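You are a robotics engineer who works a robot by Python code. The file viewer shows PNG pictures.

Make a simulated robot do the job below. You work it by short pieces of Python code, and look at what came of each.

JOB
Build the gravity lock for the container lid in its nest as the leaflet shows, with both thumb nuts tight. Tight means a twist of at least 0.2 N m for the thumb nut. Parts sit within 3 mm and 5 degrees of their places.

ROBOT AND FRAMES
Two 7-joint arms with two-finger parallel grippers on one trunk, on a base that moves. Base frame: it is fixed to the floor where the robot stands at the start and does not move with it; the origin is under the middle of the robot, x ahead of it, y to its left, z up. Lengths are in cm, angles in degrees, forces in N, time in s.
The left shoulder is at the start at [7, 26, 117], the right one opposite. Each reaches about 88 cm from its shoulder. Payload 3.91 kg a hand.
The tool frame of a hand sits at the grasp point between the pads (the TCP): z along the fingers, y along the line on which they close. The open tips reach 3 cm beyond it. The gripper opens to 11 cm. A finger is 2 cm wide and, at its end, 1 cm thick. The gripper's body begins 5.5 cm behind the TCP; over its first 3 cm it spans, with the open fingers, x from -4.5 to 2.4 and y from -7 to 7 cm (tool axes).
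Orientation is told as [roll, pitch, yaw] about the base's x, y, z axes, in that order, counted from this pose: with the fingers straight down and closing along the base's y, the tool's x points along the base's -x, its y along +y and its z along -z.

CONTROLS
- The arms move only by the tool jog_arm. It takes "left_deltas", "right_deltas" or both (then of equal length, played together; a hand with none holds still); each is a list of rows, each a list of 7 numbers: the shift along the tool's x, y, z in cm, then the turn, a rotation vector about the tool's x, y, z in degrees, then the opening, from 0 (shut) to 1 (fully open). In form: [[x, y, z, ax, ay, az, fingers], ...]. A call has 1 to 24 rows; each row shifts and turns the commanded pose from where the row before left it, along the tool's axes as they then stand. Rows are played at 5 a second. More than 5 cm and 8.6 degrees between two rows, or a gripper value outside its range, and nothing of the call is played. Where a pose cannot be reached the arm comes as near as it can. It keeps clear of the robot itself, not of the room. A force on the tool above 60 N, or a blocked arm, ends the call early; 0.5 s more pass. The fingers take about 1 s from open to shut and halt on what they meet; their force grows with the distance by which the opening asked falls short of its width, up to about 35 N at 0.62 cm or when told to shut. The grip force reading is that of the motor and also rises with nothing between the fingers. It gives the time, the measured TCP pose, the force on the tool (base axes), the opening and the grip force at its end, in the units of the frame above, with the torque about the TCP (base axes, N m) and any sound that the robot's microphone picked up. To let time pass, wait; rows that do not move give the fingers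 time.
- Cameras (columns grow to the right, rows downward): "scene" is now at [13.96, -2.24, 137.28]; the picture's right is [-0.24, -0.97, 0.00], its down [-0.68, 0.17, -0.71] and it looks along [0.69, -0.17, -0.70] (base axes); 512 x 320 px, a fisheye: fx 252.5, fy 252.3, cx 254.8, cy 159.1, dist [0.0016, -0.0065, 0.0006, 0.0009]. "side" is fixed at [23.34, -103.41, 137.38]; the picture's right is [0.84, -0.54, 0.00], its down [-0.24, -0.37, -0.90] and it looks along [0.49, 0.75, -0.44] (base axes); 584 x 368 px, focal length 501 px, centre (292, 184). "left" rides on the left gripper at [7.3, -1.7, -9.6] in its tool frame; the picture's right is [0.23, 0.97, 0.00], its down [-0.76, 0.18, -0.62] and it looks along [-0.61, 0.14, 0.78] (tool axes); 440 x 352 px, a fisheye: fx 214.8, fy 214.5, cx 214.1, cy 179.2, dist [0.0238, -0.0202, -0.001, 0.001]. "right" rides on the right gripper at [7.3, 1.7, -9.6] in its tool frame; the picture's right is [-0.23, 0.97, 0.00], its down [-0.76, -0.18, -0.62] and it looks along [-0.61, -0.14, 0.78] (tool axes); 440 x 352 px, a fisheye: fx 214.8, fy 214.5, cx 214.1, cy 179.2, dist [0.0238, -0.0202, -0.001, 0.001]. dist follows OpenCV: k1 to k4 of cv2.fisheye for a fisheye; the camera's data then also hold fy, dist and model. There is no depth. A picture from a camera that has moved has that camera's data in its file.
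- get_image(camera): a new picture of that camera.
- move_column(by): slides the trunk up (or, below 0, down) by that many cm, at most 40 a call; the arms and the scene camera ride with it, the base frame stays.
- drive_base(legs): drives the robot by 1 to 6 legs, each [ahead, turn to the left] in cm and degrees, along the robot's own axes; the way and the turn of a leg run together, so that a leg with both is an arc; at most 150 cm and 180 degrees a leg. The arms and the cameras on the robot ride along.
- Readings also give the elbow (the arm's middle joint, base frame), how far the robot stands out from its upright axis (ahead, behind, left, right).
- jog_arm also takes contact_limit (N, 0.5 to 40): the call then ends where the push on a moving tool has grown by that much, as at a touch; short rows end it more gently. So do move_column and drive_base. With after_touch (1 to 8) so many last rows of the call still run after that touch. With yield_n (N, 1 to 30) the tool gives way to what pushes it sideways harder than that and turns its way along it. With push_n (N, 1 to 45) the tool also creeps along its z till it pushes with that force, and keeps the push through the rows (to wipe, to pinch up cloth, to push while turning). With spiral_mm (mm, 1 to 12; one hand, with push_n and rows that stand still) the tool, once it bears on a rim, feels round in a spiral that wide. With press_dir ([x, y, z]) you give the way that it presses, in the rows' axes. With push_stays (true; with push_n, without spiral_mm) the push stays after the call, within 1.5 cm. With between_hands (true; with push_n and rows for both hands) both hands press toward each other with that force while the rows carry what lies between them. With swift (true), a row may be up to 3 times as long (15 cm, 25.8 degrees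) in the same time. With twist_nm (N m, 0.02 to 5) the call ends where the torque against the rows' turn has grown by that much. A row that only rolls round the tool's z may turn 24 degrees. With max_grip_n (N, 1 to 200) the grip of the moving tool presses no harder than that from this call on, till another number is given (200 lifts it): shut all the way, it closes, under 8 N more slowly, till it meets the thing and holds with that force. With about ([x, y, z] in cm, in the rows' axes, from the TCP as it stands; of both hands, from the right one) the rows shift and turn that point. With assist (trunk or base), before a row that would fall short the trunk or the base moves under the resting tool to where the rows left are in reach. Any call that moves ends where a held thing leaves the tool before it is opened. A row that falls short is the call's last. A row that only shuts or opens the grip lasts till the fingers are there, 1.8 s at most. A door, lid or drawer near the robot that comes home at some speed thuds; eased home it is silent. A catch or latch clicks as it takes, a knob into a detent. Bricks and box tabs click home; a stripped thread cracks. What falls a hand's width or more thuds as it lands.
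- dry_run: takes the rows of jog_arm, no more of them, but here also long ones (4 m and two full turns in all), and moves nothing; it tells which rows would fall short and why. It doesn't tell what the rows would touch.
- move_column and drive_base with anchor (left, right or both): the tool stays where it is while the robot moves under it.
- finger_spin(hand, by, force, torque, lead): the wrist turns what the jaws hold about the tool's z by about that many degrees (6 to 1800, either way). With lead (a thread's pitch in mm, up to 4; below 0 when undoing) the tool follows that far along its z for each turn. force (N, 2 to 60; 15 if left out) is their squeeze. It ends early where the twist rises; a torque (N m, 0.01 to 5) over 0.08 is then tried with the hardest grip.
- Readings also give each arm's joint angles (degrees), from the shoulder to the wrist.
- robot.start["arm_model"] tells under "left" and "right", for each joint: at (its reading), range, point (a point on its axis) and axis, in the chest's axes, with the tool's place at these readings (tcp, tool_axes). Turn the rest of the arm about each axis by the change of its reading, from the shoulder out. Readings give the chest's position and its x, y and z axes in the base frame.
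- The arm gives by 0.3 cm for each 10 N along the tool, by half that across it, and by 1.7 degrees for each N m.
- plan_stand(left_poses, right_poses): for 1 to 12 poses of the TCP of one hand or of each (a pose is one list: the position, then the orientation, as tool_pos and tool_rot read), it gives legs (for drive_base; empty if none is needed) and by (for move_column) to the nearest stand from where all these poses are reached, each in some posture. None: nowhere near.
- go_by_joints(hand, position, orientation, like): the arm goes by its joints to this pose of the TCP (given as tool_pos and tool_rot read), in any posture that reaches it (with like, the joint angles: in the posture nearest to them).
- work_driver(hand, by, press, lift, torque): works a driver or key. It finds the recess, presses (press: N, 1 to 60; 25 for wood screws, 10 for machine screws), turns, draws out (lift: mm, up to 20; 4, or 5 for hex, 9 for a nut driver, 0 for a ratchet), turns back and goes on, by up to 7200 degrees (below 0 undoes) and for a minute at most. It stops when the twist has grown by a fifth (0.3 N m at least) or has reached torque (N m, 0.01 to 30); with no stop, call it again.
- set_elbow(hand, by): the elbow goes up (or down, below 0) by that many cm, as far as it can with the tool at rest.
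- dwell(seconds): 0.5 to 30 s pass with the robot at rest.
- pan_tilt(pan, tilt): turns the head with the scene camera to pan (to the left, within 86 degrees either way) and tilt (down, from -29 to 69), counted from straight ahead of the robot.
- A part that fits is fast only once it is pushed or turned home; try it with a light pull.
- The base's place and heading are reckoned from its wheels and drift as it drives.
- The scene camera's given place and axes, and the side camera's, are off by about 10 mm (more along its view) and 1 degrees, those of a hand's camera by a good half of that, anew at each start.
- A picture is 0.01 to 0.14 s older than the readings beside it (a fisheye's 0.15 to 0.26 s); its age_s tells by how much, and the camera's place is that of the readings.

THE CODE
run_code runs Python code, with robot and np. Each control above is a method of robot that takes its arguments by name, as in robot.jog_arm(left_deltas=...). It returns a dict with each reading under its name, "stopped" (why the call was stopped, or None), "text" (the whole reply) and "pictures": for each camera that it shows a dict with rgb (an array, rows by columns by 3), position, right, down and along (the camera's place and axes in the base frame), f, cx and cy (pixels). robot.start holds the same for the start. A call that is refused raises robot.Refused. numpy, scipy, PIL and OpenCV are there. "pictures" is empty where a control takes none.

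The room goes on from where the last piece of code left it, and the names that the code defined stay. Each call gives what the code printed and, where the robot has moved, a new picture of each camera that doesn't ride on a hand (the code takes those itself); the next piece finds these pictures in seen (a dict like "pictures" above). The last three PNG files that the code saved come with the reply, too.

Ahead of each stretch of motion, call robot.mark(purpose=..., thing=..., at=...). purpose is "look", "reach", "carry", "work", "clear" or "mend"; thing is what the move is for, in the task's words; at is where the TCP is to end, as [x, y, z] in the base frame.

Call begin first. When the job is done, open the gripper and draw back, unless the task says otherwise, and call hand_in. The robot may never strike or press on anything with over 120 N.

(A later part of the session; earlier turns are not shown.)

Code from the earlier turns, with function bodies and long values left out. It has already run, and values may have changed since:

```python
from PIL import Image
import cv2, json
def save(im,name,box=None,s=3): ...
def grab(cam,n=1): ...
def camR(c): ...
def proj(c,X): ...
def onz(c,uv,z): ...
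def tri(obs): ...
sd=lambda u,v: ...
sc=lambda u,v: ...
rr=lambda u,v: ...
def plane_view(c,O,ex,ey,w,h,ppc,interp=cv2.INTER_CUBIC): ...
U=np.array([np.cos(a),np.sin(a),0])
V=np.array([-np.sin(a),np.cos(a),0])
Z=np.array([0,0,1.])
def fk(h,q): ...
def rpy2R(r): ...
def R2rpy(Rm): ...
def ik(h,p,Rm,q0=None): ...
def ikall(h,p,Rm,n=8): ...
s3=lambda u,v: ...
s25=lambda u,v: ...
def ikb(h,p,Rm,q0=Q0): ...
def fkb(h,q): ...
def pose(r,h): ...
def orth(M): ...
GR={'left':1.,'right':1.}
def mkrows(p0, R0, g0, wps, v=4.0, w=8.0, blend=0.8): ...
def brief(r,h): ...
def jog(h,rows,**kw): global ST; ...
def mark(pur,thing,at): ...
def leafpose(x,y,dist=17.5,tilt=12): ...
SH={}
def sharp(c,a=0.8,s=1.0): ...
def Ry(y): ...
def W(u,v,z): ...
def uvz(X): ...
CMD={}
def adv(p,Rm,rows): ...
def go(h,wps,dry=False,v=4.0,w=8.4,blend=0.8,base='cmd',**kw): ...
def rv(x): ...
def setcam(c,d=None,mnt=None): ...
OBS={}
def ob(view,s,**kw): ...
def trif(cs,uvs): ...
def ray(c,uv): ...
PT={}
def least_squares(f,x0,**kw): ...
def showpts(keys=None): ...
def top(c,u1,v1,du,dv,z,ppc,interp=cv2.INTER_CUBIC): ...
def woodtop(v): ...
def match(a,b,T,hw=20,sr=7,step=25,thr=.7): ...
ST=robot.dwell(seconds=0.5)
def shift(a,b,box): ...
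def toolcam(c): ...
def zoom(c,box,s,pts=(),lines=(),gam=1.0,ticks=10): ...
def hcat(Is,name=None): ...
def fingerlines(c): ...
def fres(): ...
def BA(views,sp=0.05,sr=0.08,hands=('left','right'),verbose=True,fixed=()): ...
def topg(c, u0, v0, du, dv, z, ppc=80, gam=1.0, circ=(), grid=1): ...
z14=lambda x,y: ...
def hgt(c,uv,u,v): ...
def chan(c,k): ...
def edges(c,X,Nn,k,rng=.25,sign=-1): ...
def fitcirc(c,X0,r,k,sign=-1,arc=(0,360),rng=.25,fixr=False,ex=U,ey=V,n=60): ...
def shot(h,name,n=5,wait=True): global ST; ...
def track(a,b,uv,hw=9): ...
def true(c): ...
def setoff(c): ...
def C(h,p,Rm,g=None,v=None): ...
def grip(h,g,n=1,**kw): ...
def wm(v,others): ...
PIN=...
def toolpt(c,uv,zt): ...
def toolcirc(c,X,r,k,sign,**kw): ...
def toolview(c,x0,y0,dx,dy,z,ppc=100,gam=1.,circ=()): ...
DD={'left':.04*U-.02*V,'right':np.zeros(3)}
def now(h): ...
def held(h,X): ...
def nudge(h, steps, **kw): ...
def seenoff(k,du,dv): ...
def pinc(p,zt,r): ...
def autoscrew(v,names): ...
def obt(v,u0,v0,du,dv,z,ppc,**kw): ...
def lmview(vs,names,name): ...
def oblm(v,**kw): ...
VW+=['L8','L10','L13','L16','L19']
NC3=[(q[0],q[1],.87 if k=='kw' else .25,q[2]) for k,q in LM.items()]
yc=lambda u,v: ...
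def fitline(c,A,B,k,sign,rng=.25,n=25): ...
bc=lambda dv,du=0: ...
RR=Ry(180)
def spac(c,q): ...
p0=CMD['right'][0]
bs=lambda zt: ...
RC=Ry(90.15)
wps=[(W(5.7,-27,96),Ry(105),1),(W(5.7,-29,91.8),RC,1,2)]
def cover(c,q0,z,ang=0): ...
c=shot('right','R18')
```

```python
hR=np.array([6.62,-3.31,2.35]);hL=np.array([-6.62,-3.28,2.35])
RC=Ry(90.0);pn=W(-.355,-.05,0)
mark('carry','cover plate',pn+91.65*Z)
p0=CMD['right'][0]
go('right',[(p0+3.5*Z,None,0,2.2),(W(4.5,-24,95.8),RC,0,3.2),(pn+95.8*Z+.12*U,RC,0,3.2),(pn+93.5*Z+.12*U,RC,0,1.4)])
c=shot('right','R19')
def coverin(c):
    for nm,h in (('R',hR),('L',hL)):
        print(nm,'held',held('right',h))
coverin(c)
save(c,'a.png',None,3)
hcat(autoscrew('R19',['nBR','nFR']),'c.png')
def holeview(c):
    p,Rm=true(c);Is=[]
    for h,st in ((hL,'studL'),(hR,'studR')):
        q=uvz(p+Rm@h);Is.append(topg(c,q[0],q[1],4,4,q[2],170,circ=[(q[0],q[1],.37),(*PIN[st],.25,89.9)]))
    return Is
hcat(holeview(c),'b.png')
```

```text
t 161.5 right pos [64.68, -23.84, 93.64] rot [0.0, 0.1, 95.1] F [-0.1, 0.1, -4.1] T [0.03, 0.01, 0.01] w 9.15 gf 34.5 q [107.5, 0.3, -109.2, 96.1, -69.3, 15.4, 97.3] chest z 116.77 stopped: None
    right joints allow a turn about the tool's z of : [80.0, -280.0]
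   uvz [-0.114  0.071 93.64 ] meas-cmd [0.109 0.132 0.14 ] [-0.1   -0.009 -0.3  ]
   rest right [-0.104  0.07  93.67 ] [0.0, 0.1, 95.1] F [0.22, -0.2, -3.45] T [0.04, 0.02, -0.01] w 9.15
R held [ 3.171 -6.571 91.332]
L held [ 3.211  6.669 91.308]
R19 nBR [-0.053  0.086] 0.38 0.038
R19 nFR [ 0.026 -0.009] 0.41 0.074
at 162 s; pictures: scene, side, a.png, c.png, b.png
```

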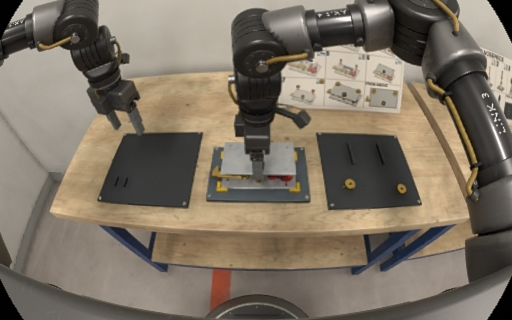

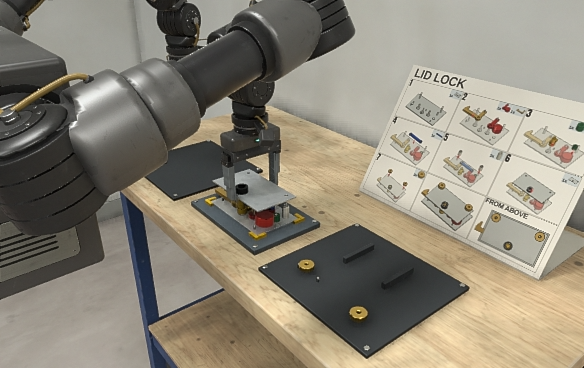

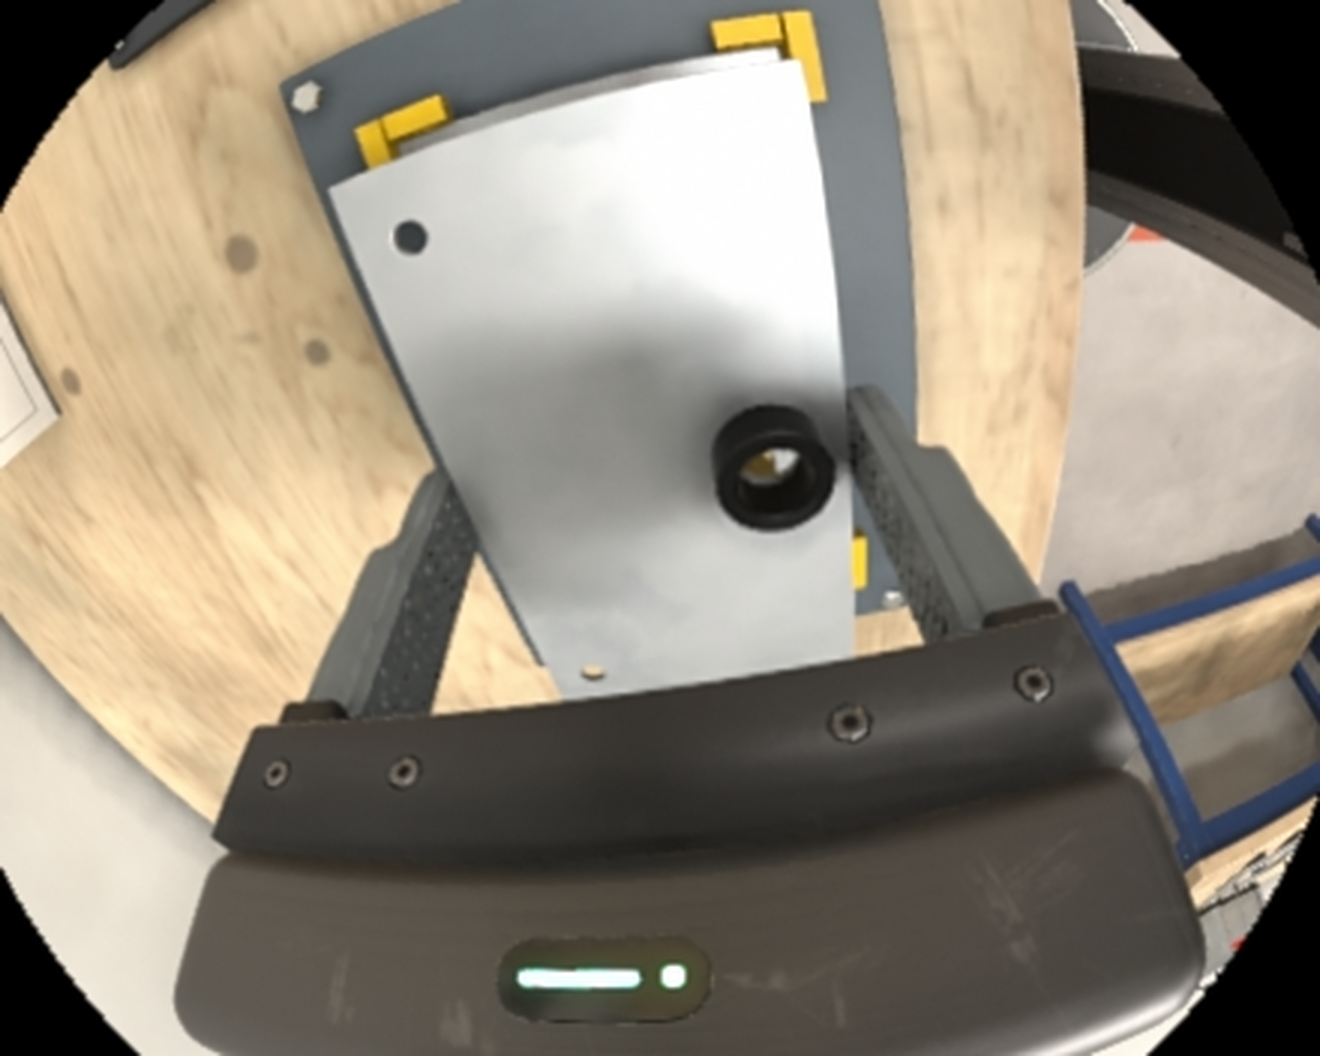

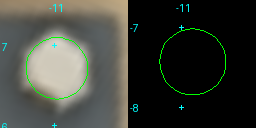

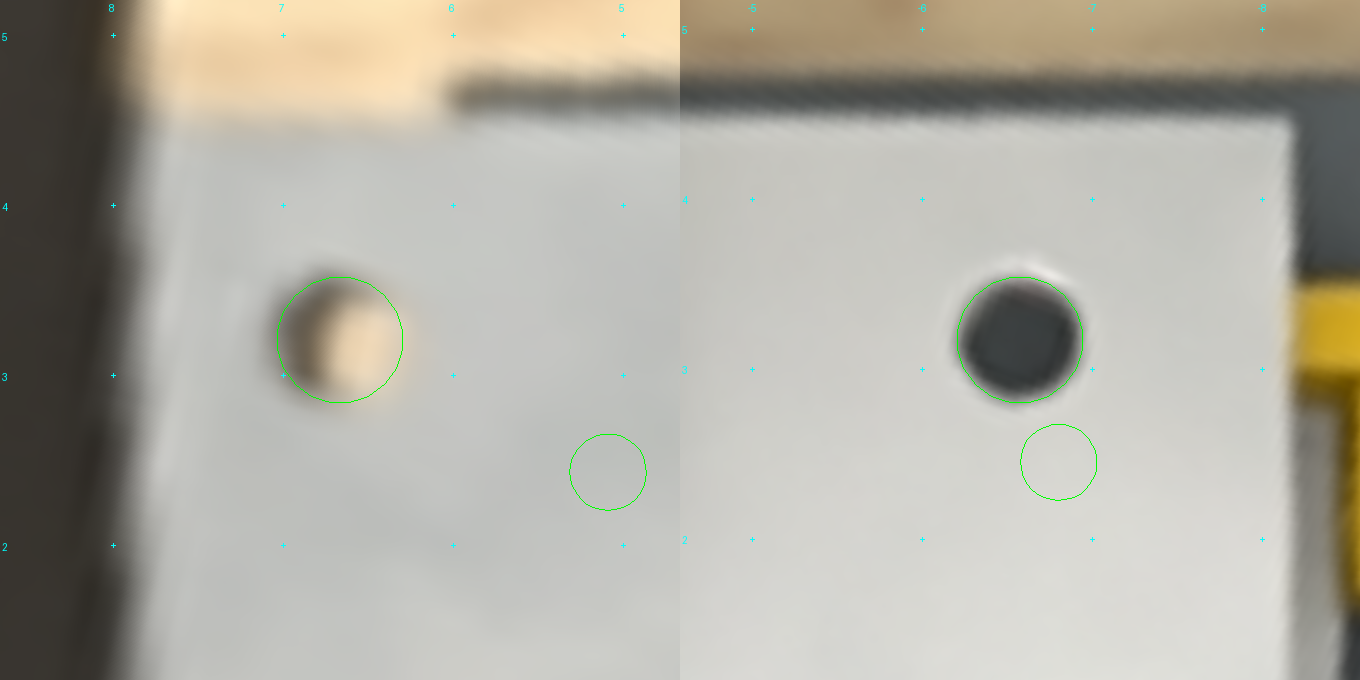

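```python
OBS['nFR'].pop('R19')
def tshift(a,b,u,v,z,hw=1.6,k='gold',ppc=40):
    def g(c):
        d=dict(c);im=np.asarray(c['rgb'],np.float32)
        x=np.clip(((im[...,0]+im[...,1])/2-im[...,2]),0,255) if k=='gold' else im.mean(2)
        d['rgb']=np.dstack([x]*3);return cv2.GaussianBlur(top(d,u+hw,v+hw,2*hw,2*hw,z,ppc)[...,0],(0,0),2)
    M=np.eye(2,3,dtype=np.float32);cc,M=cv2.findTransformECC(g(SH[a]),g(SH[b]),M,cv2.MOTION_TRANSLATION,(3,100,1e-6),None,1)
    return np.array([-M[1,2]/ppc,-M[0,2]/ppc]).round(3),round(cc,3)
for ref in ('L32','L19','R13'):
    for q in ((4.4,-8.5),(-4.9,-8.5)):
        try: print(ref,q,tshift(ref,'R19',*q,87.0))
        except Exception as e: print(ref,q,'fail')
ob('R19',3,nFL=(892,599))
wm('R19',['L10','L7','L16','D','R13'])
keep=dict(PT);BA(['R19'],sp=.12,sr=.12,hands=(),fixed=VW+['R13']);PT.update(keep)
c=SH['R19'];p,Rm=true(c);print(uvz(p+Rm@hR),uvz(p+Rm@hL),PIN['studR'],PIN['studL'])
for k in ('L32','L16','L10','R19'):
    print(k,fitline(SH[k],W(-8.35,8,86.15),W(-8.35,-6,86.15),'r',-1,rng=.4))
hcat([topg(SH[k],0,-8.5,14,6,87,70) for k in ('L32','R19')],'a.png')
```

```text
L32 (4.4, -8.5) (array([-0.09, -0.06], dtype=float32), 0.739)
L32 (-4.9, -8.5) (array([-0.136,  0.086], dtype=float32), 0.866)
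L19 (4.4, -8.5) (array([-0.234, -0.006], dtype=float32), 0.775)
L19 (-4.9, -8.5) (array([-0.278, -0.585], dtype=float32), 0.477)
R13 (4.4, -8.5) (array([-0.212,  0.098], dtype=float32), 0.782)
R13 (-4.9, -8.5) fail
R19 [('L10', 17), ('L7', 19), ('L16', 13), ('D', 77), ('R13', 3)]
rms 0.5737578225006779 4156 ZT [np.float64(84.94549809425135)] 0.0013713362774926932
   R19 [ 0.006 -0.091  0.033 -0.095  0.141  0.192]
[ 3.185 -6.655 91.365] [ 3.18   6.585 91.323] (2.955, -6.67) (2.925, 6.57)
L32 (array([-8.352,  8.   ]), array([-8.316, -6.   ]), np.float64(-89.85))
L16 (array([-8.304,  8.   ]), array([-8.297, -6.   ]), np.float64(-89.97))
L10 (array([-8.287,  8.   ]), array([-8.278, -6.   ]), np.float64(-89.97))
R19 (array([-8.363,  8.   ]), array([-8.341, -6.   ]), np.float64(-89.91))
at 162 s; pictures: a.png
```

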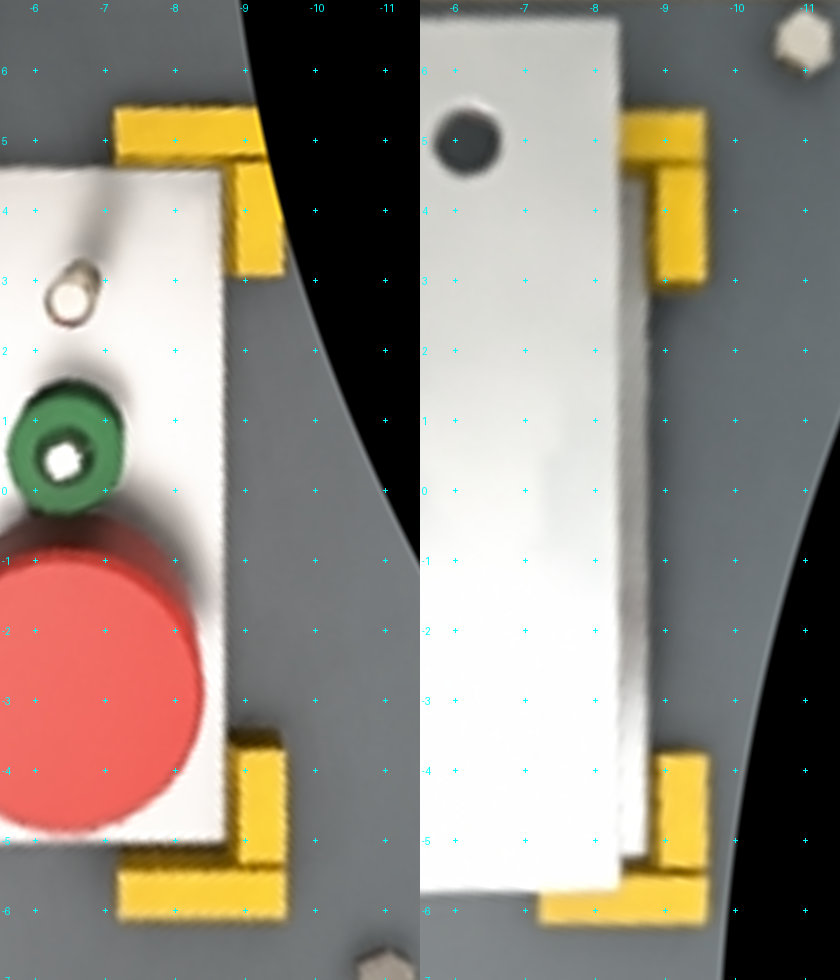

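```python
nudge('right',[(-.29,-.03,-.2,.1),(0,0,-.3),(0,0,-.3)],contact_limit=3)
c=shot('right','R20');coverin(c)
def relloc(ref,new):
    # shift of fixed things between two near views
    o=[tshift(ref,new,*q,k='l',hw=hw)[0] for q,hw in (((6.8,-11.1,86.3),1.2),((-8.2,11,86.2),1.5),((12,-4,84.95),2.5),((-5,-9.6,87),.9),((4,-9.6,87),.9))]
    print(np.array(o).tolist())
relloc('R19','R20')
hcat(holeview(c),'b.png')
d=grab('side',4);s=grab('scene',4);l=grab('left',3);hcat([zoom(s,(210,135,310,195),8),zoom(d,(205,165,305,235),8)],'a.png')
```

```text
t 163.1 right pos [64.4, -24.09, 92.86] rot [0.0, 0.1, 95.1] F [0.7, -0.6, -2.3] T [-0.01, -0.03, -0.01] w 9.15 gf 34.6 q [106.7, 0.5, -109.3, 97.1, -69.1, 14.2, 98.0] chest z 116.77 stopped: None
    right joints allow a turn about the tool's z of : [70.0, -280.0]
   tcp [-0.416 -0.152 92.86 ] meas-cmd [ 0.115 -0.061  0.16 ]
   rest right [-0.426 -0.151 92.86 ] [0.0, 0.1, 95.1] F [0.1, -0.06, -3.82] T [0.0, 0.01, 0.03] w 9.15
R held [ 2.849 -6.792 90.522]
L held [ 2.889  6.448 90.498]
[[0.04699999839067459, -0.02800000086426735], [-0.28200000524520874, -0.061000000685453415], [0.05999999865889549, -0.05900000035762787], [0.06300000101327896, -0.014999999664723873], [0.023000000044703484, -0.02500000037252903]]
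at 164 s; pictures: scene, side, b.png, a.png
```

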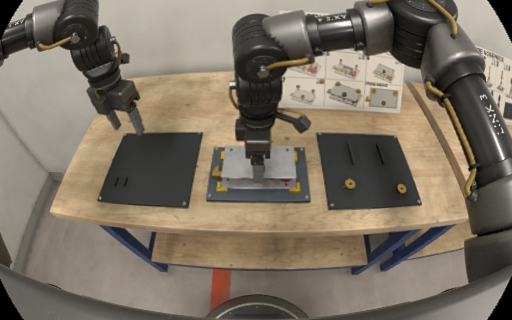

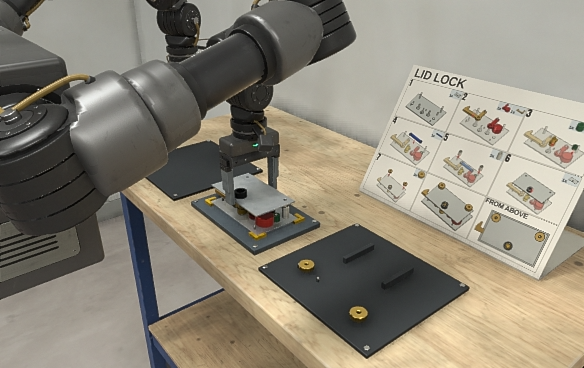

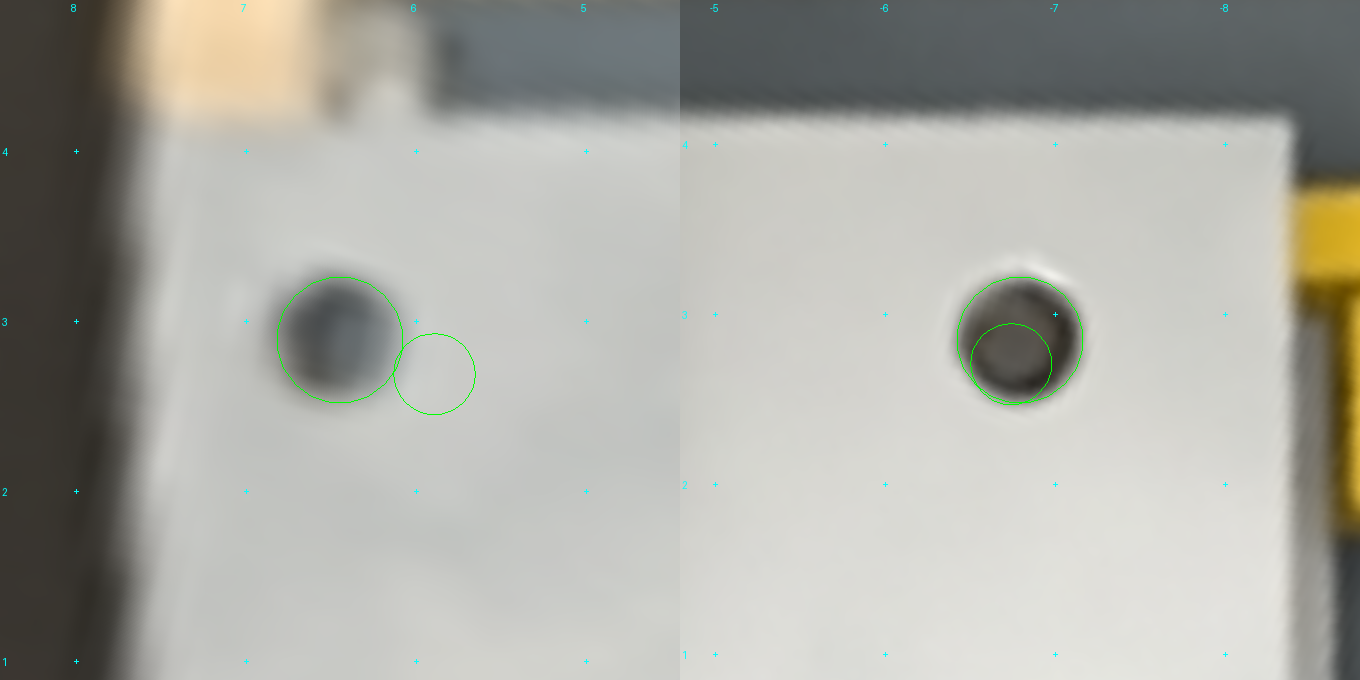

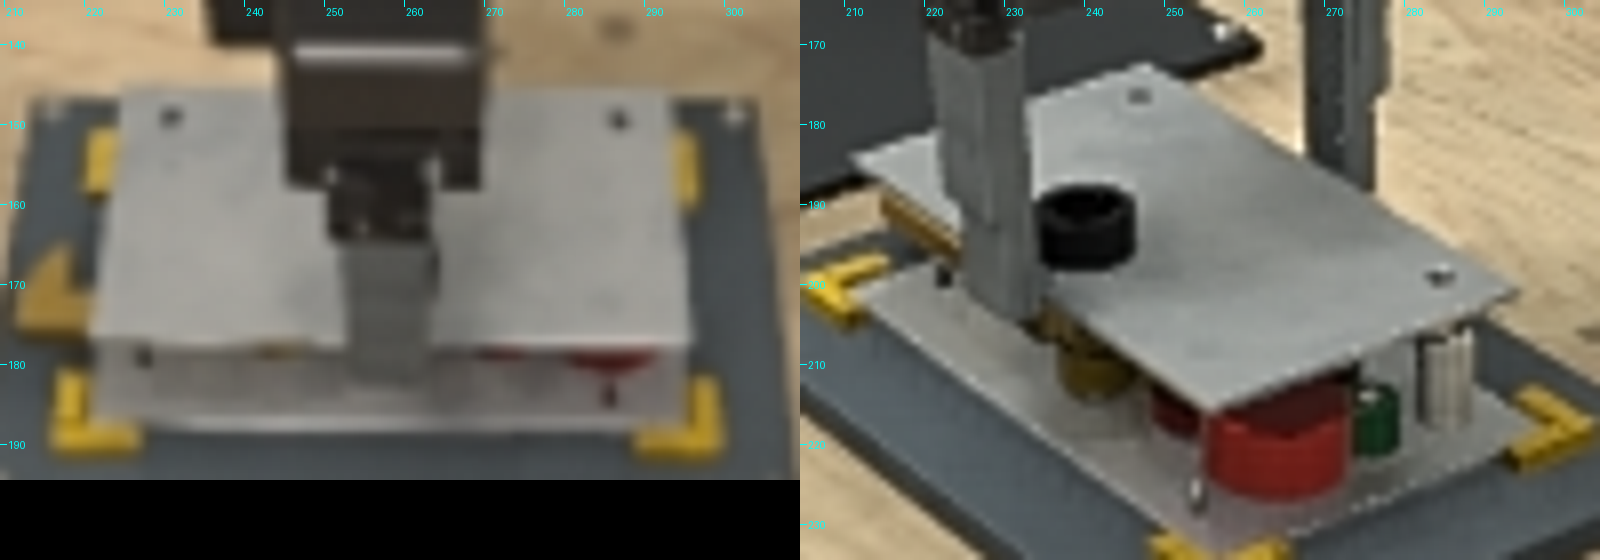

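```python
print(fitline(SH['R20'],W(-8.35,-1,86.15),W(-8.35,-8,86.15),'r',-1,rng=.4),fitline(SH['L32'],W(-8.35,-1,86.15),W(-8.35,-8,86.15),'r',-1,rng=.4),fitline(SH['R20'],W(-8.35,8,86.15),W(-8.35,-6,86.15),'r',-1,rng=.4))
seenoff('R20',.025,-.03)
nudge('right',[(.11,.07,-.2,.15)],contact_limit=3);coverin(c)
c=shot('right','R21');coverin(c);relloc('R20','R21')
hcat(holeview(c),'b.png')
```

```text
(array([-8.23, -1.  ]), array([-8.247, -8.   ]), np.float64(-90.14)) (array([-8.332, -1.   ]), array([-8.305, -8.   ]), np.float64(-89.78)) (array([-8.21,  8.  ]), array([-8.246, -6.   ]), np.float64(-90.15))
t 164.1 right pos [64.28, -24.06, 92.79] rot [0.0, 0.1, 95.6] F [-0.3, 0.8, -4.2] T [0.01, 0.04, -0.02] w 9.15 gf 34.5 q [106.5, 0.4, -109.5, 96.9, -69.0, 14.1, 97.4] chest z 116.77 stopped: None
    right joints allow a turn about the tool's z of : [70.0, -280.0]
   tcp [-0.558 -0.08  92.79 ] meas-cmd [-0.108 -0.111  0.29 ]
R held [ 2.775 -6.693 90.452]
L held [ 2.699  6.547 90.428]
   rest right [-0.532 -0.1   92.77 ] [0.0, 0.1, 95.6] F [0.27, 0.35, -3.16] T [0.03, -0.03, 0.01] w 9.15
R held [ 2.776 -6.683 90.432]
L held [ 2.7    6.557 90.408]
[[-0.10499999672174454, 0.0020000000949949026], [-0.19499999284744263, 0.05700000002980232], [-0.07999999821186066, 0.03200000151991844], [-0.14399999380111694, 0.009999999776482582], [-0.10599999874830246, 0.010999999940395355]]
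at 165 s; pictures: scene, side, b.png
```

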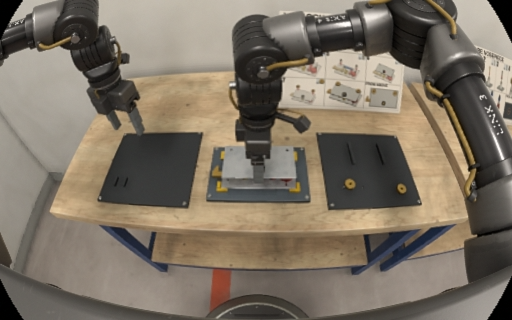

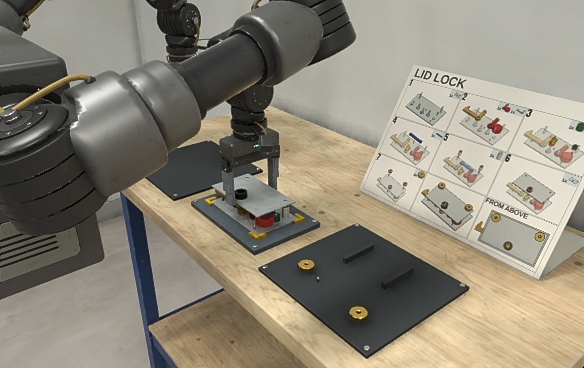

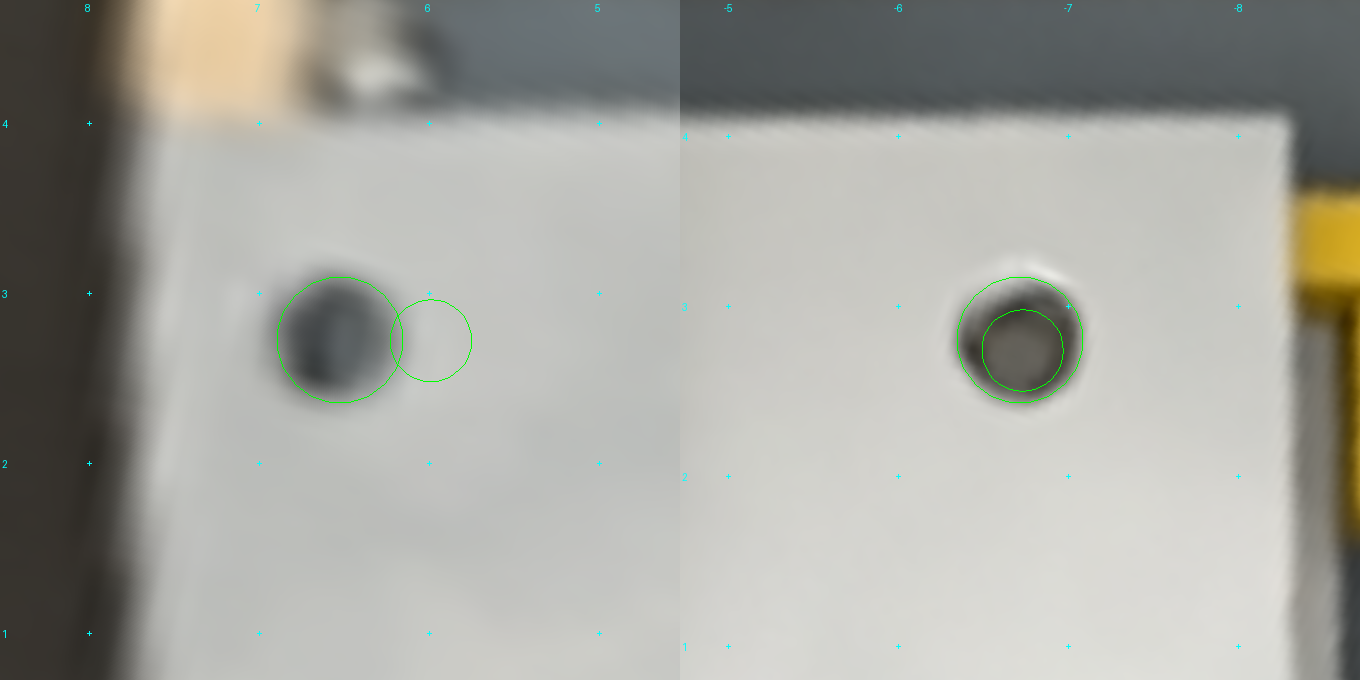

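```python
print(fitline(SH['R21'],W(-8.35,8,86.15),W(-8.35,-6,86.15),'r',-1,rng=.4))
seenoff('R21',-.07,0)
nudge('right',[(.1,.03,-.1,-.1)]+[(0,0,-.14)]*8,contact_limit=4)
c=shot('right','R22');coverin(c)
hcat(holeview(c),'b.png')
d=grab('side',4);s=grab('scene',4);hcat([zoom(s,(210,135,310,195),8),zoom(d,(205,165,305,235),8)],'a.png')
```

```text
(array([-8.397,  8.   ]), array([-8.44, -6.  ]), np.float64(-90.17))
t 167.1 right pos [64.54, -23.98, 91.73] rot [0.0, 0.2, 95.6] F [0.5, -0.8, -2.8] T [-0.1, -0.03, 0.02] w 9.15 gf 35.2 q [105.4, 0.0, -110.0, 96.1, -68.7, 13.2, 97.0] chest z 116.77 stopped: stopped in row 9 (right hand): the force on the tool changed by as much as was asked; the commanded pose now lies on the row's line, as far along as the tool got
    right joints allow a turn about the tool's z of : [80.0, -280.0]
    stopped in row 9 (right hand) : the force on the tool changed by as much as was asked; the commanded pose now lies on the row's line, as far along as the tool got
   tcp [-0.196 -0.055 91.73 ] meas-cmd [ 0.055 -0.07   0.45 ]
   rest right [-0.266 -0.055 91.73 ] [0.0, 0.2, 95.6] F [-0.12, -0.52, -2.38] T [-0.12, -0.09, 0.01] w 9.15
R held [ 3.137 -6.672 89.403]
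L held [ 3.061  6.568 89.357]
at 168 s; pictures: scene, side, b.png, a.png
```

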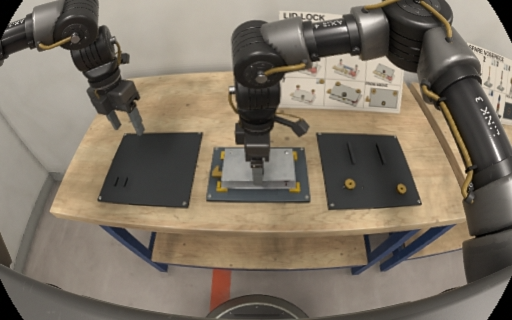

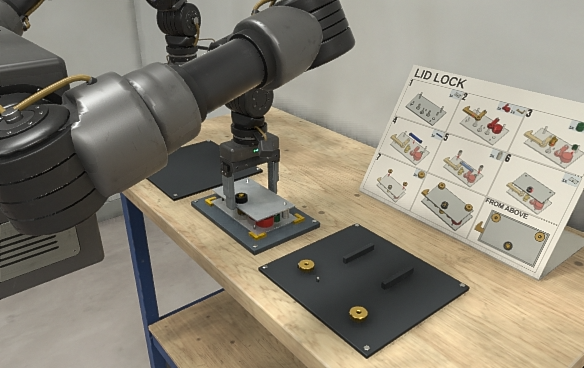

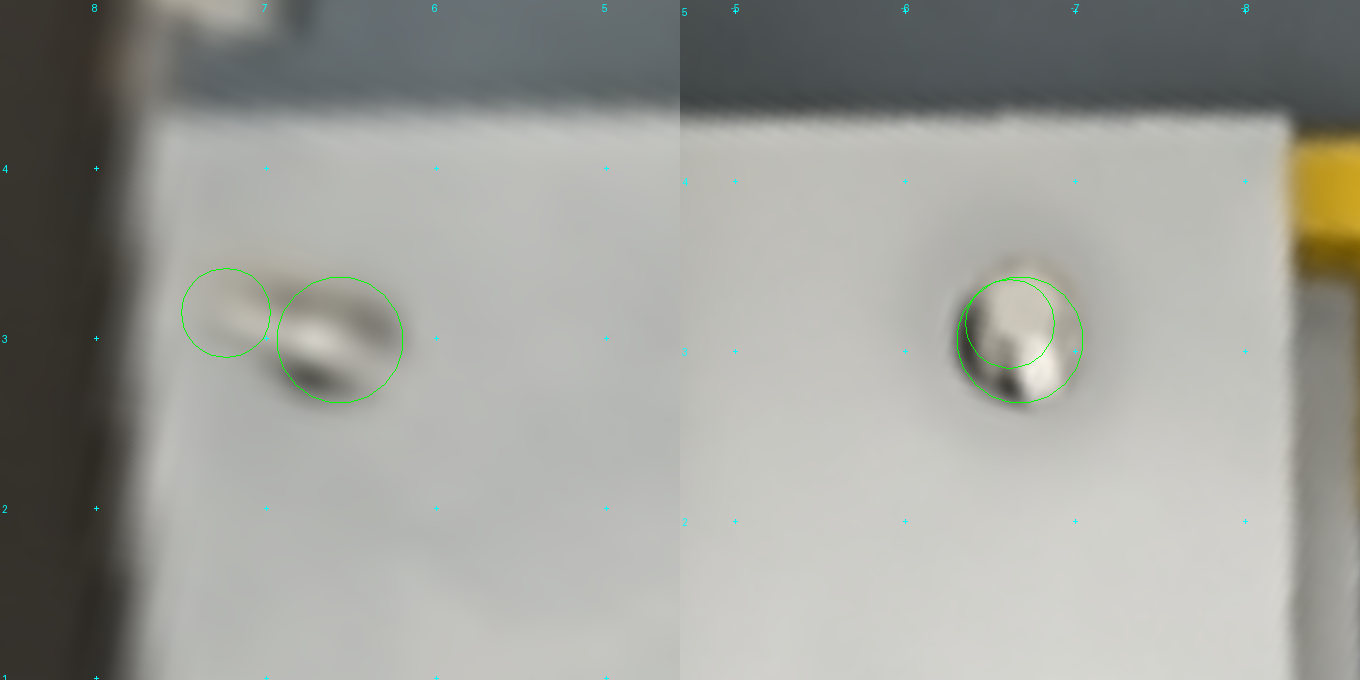

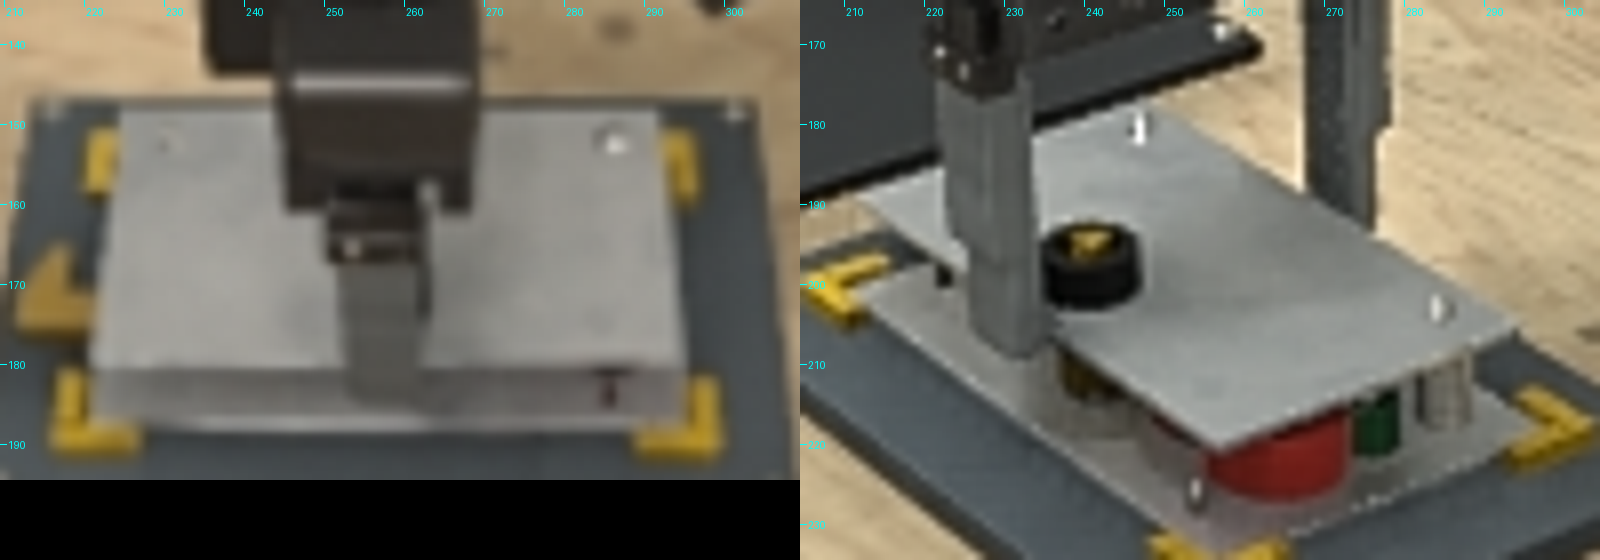

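```python
nudge('right',[(0,0,-.1)]*2,contact_limit=6)
if 'right' not in CMD: CMD['right']=pose(ST,'right')
p0=CMD['right'][0]
mark('clear','cover plate',p0+4.5*Z)
grip('right',0.97)
go('right',[(p0+3*Z,None,0.97,2),(p0+4.8*Z-2*V,Ry(98),0.85)])
c=shot('right','R23')
hcat([topg(c,0,0,13,22,89.35,68,gam=.9,circ=[(*PIN['studL'],.25,89.9),(*PIN['studR'],.25,89.9)])],'b.png')
d=grab('side',6);s=grab('scene',4);hcat([zoom(s,(210,135,310,195),8),zoom(d,(205,165,305,235),8)],'a.png')
I=Image.new('RGB',(1500,1000));I.paste(zoom(SH['D'],(290,250,380,330),8),(0,0));I.paste(zoom(SH['L19'],(310,185,365,230),7),(730,0));I.paste(zoom(SH['R14'],(350,150,430,215),6),(730,330));I.paste(zoom(SH['R16'],(320,5,380,65),6),(1130,0));I.paste(zoom(SH['R7'],(100,150,200,205),6),(0,650));I.paste(zoom(SH['R7'],(270,140,335,195),5),(620,720));I.save('c.png')
```

```text
t 168.3 right pos [64.54, -23.98, 91.71] rot [-0.3, 0.2, 95.6] F [0.8, -0.4, 2.4] T [-0.1, -0.07, 0.04] w 9.15 gf 34.9 q [105.3, -0.1, -110.1, 96.1, -68.7, 13.0, 97.0] chest z 116.9 stopped: None
    right joints allow a turn about the tool's z of : [80.0, -280.0]
   tcp [-0.196 -0.055 91.71 ] meas-cmd [0.   0.   0.18]
t 169.3 right pos [64.43, -23.82, 91.76] rot [0.1, 0.3, 95.6] F [0.4, -0.3, 0.1] T [-0.01, -0.03, -0.01] w 10.68 gf 0.0 q [105.3, -0.1, -110.0, 95.9, -68.7, 13.2, 96.9] chest z 116.8 stopped: None
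    left_mean force : [-0.14, 0.0, 0.03]
    right_mean force : [-0.21, -0.08, -1.03]
    right joints allow a turn about the tool's z of : [80.0, -280.0]
t 170.6 right pos [64.47, -25.92, 96.37] rot [-0.2, -0.2, 103.1] F [0.0, -0.4, -0.5] T [-0.01, 0.0, 0.01] w 9.36 gf 0.1 q [110.4, 4.0, -107.6, 100.4, -70.3, 16.9, 89.8] chest z 116.79 stopped: None
    right joints allow a turn about the tool's z of : [80.0, -270.0]
   uvz [-0.519 -1.98  96.37 ] meas-cmd [-0.258  0.051  0.04 ] [ 0.241 -0.149 -0.3  ]
   rest right [-0.499 -1.982 96.34 ] [-0.2, -0.3, 103.1] F [0.1, -0.08, 0.18] T [0.02, 0.03, 0.02] w 9.36
at 171 s; pictures: scene, side, b.png, a.png, c.png
```

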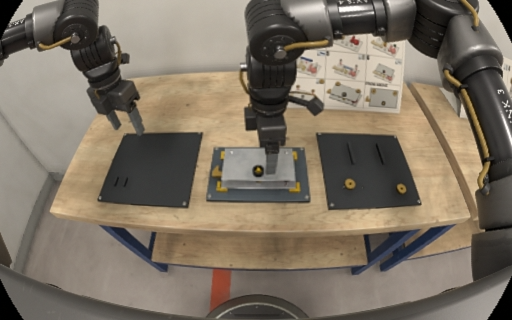

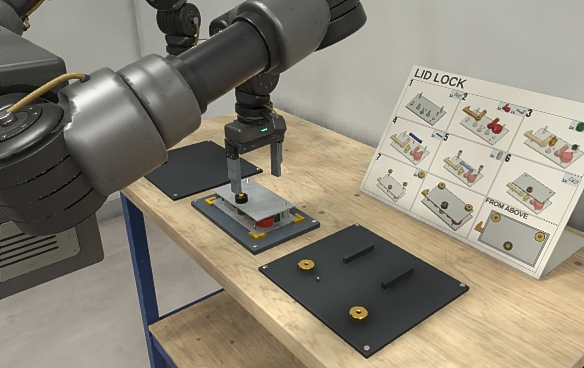

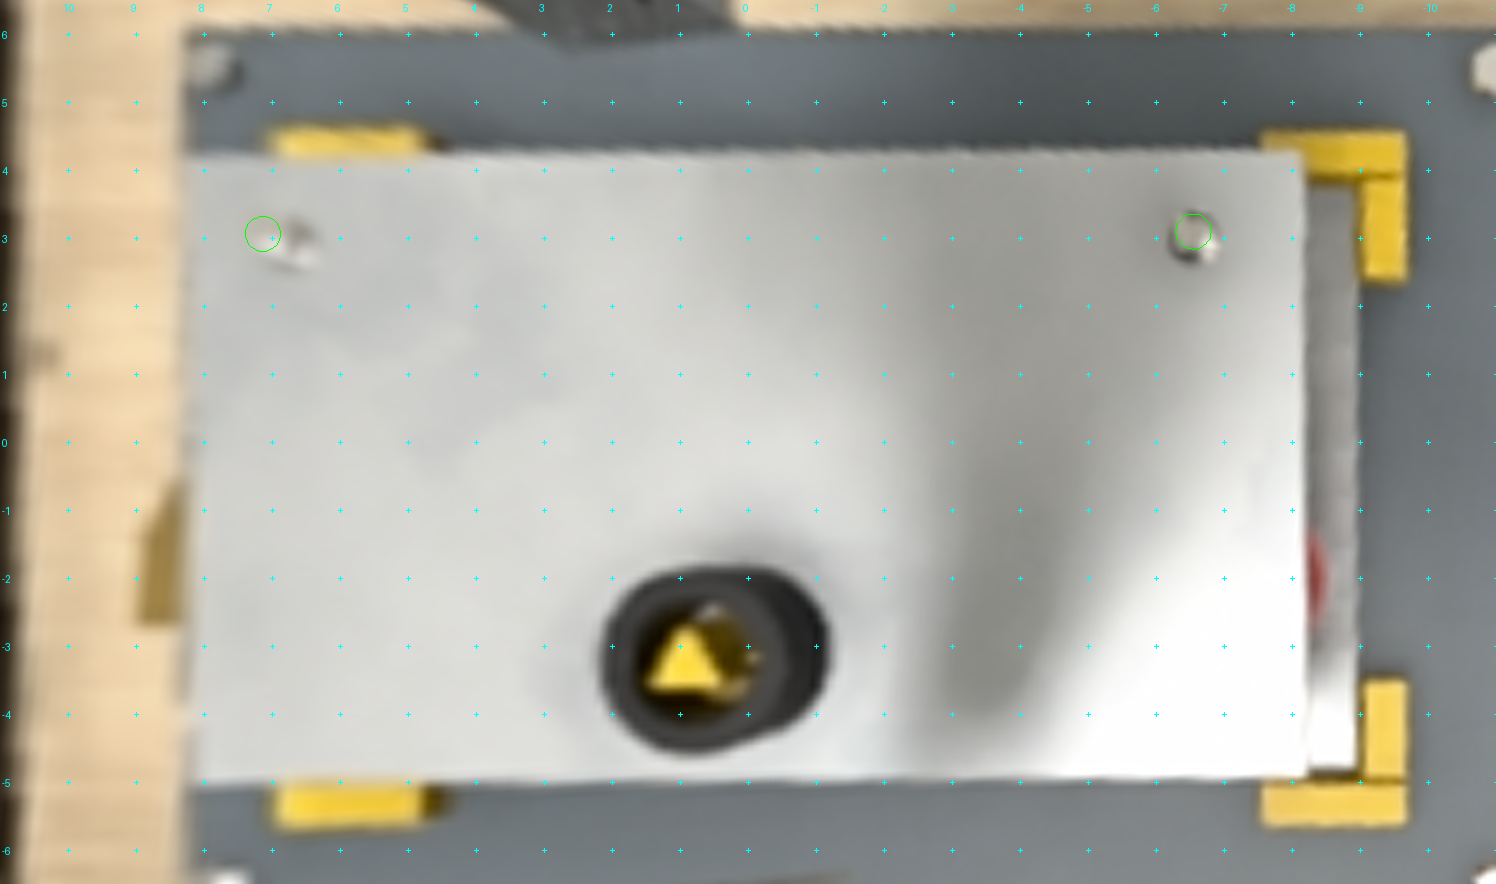

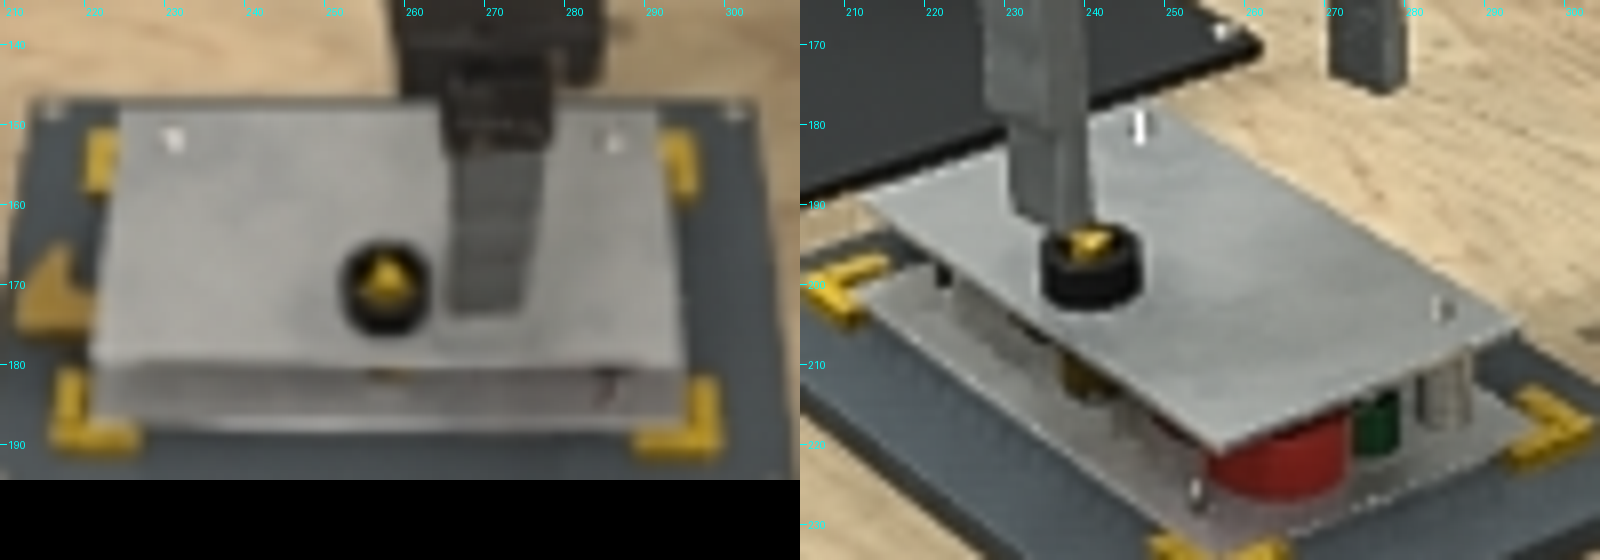

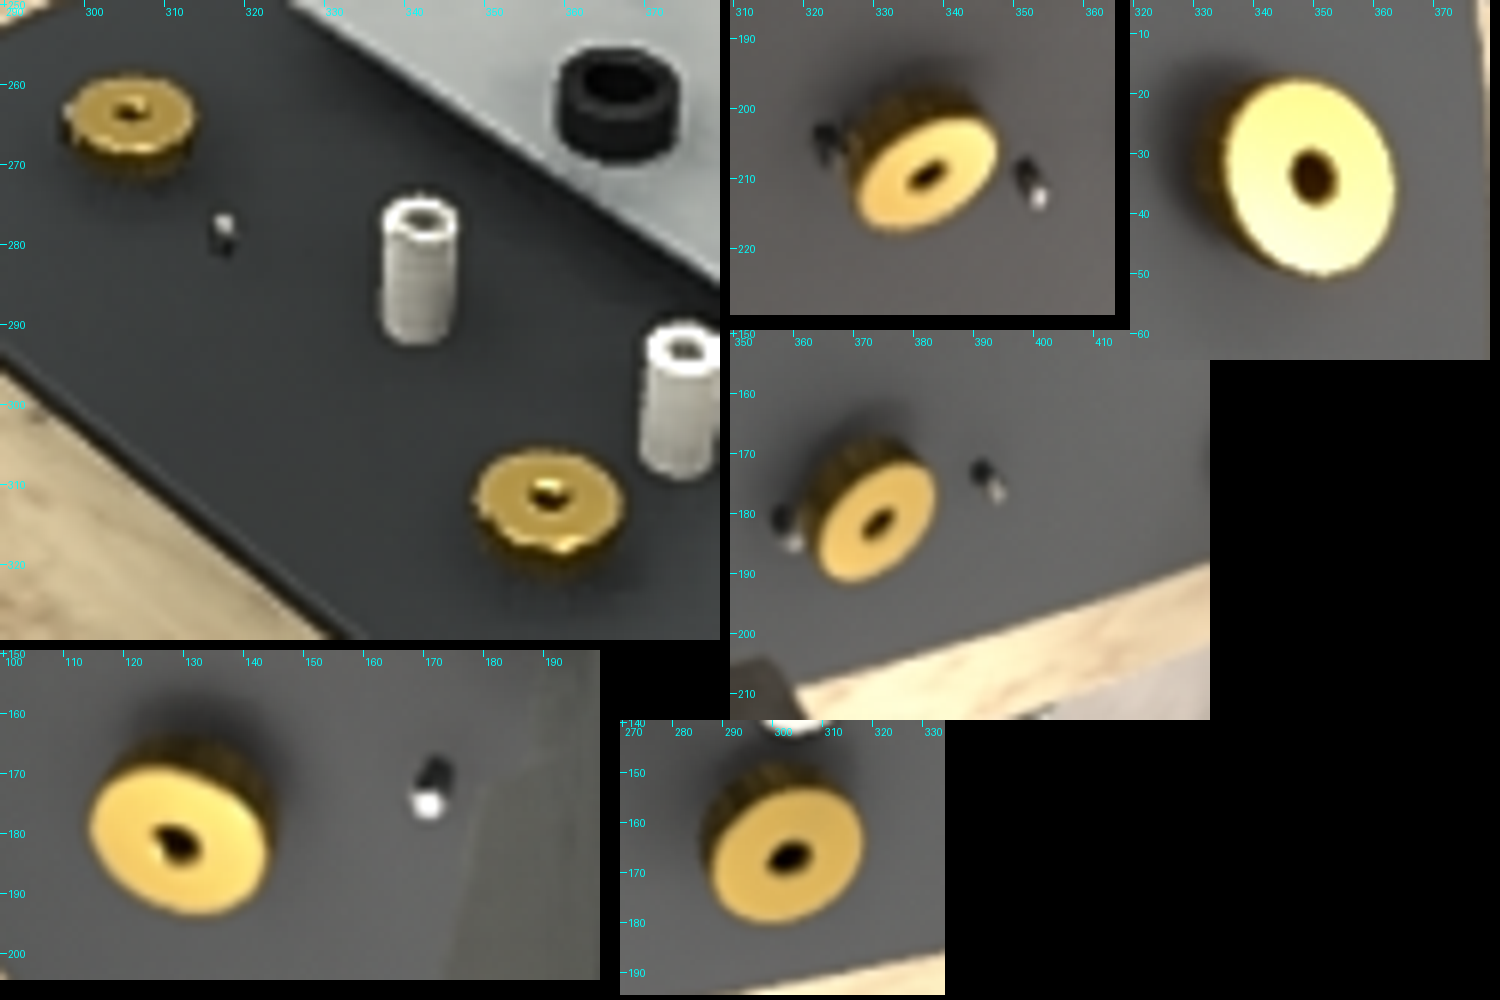

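```python
print('peg1 top',uvz(tri([(SH['R14'],(360.2,184.8)),(SH['D'],(298.2,263.2)),(SH['S1'],s3(1029,564))])[0]))
print('peg1 foot',uvz(onz(SH['R14'],(358,180.5),85.63)),uvz(onz(SH['L19'],(323,203.5),85.63)))
print('peg2 top',uvz(tri([(SH['R14'],(394,176.5)),(SH['D'],(317.5,277.2)),(SH['R7'],(171,175.2)),(SH['L19'],(353.7,212.7))])[0]))
nc=lambda u,v:[(u,v,1.35,87.0),(u,v,1.35,86.0),(u,v,.3,87.0)]
hcat([topg(SH[k],-4.5,-22.5,7,8,87,62,gam=.6,circ=nc(-4.29,-21.95)) for k in ('R13','R4','R7')],'a.png')
hcat([topg(SH[k],-4.5,-22.5,7,8,87,62,gam=.6,circ=nc(-4.29,-21.95)) for k in ('S1','L19','D')],'b.png')
hcat([topg(SH[k],-5.5,-36,5,5,87,100,gam=.5,circ=nc(-5.98,-36.04)) for k in ('R12','R18','D')],'c.png')
```

```text
peg1 top [ -4.88  -20.44   86.424]
peg1 foot [ -5.026 -20.737  85.63 ] [ -4.876 -20.689  85.63 ]
peg2 top [ -4.801 -25.514  86.509]
at 171 s; pictures: a.png, b.png, c.png
```

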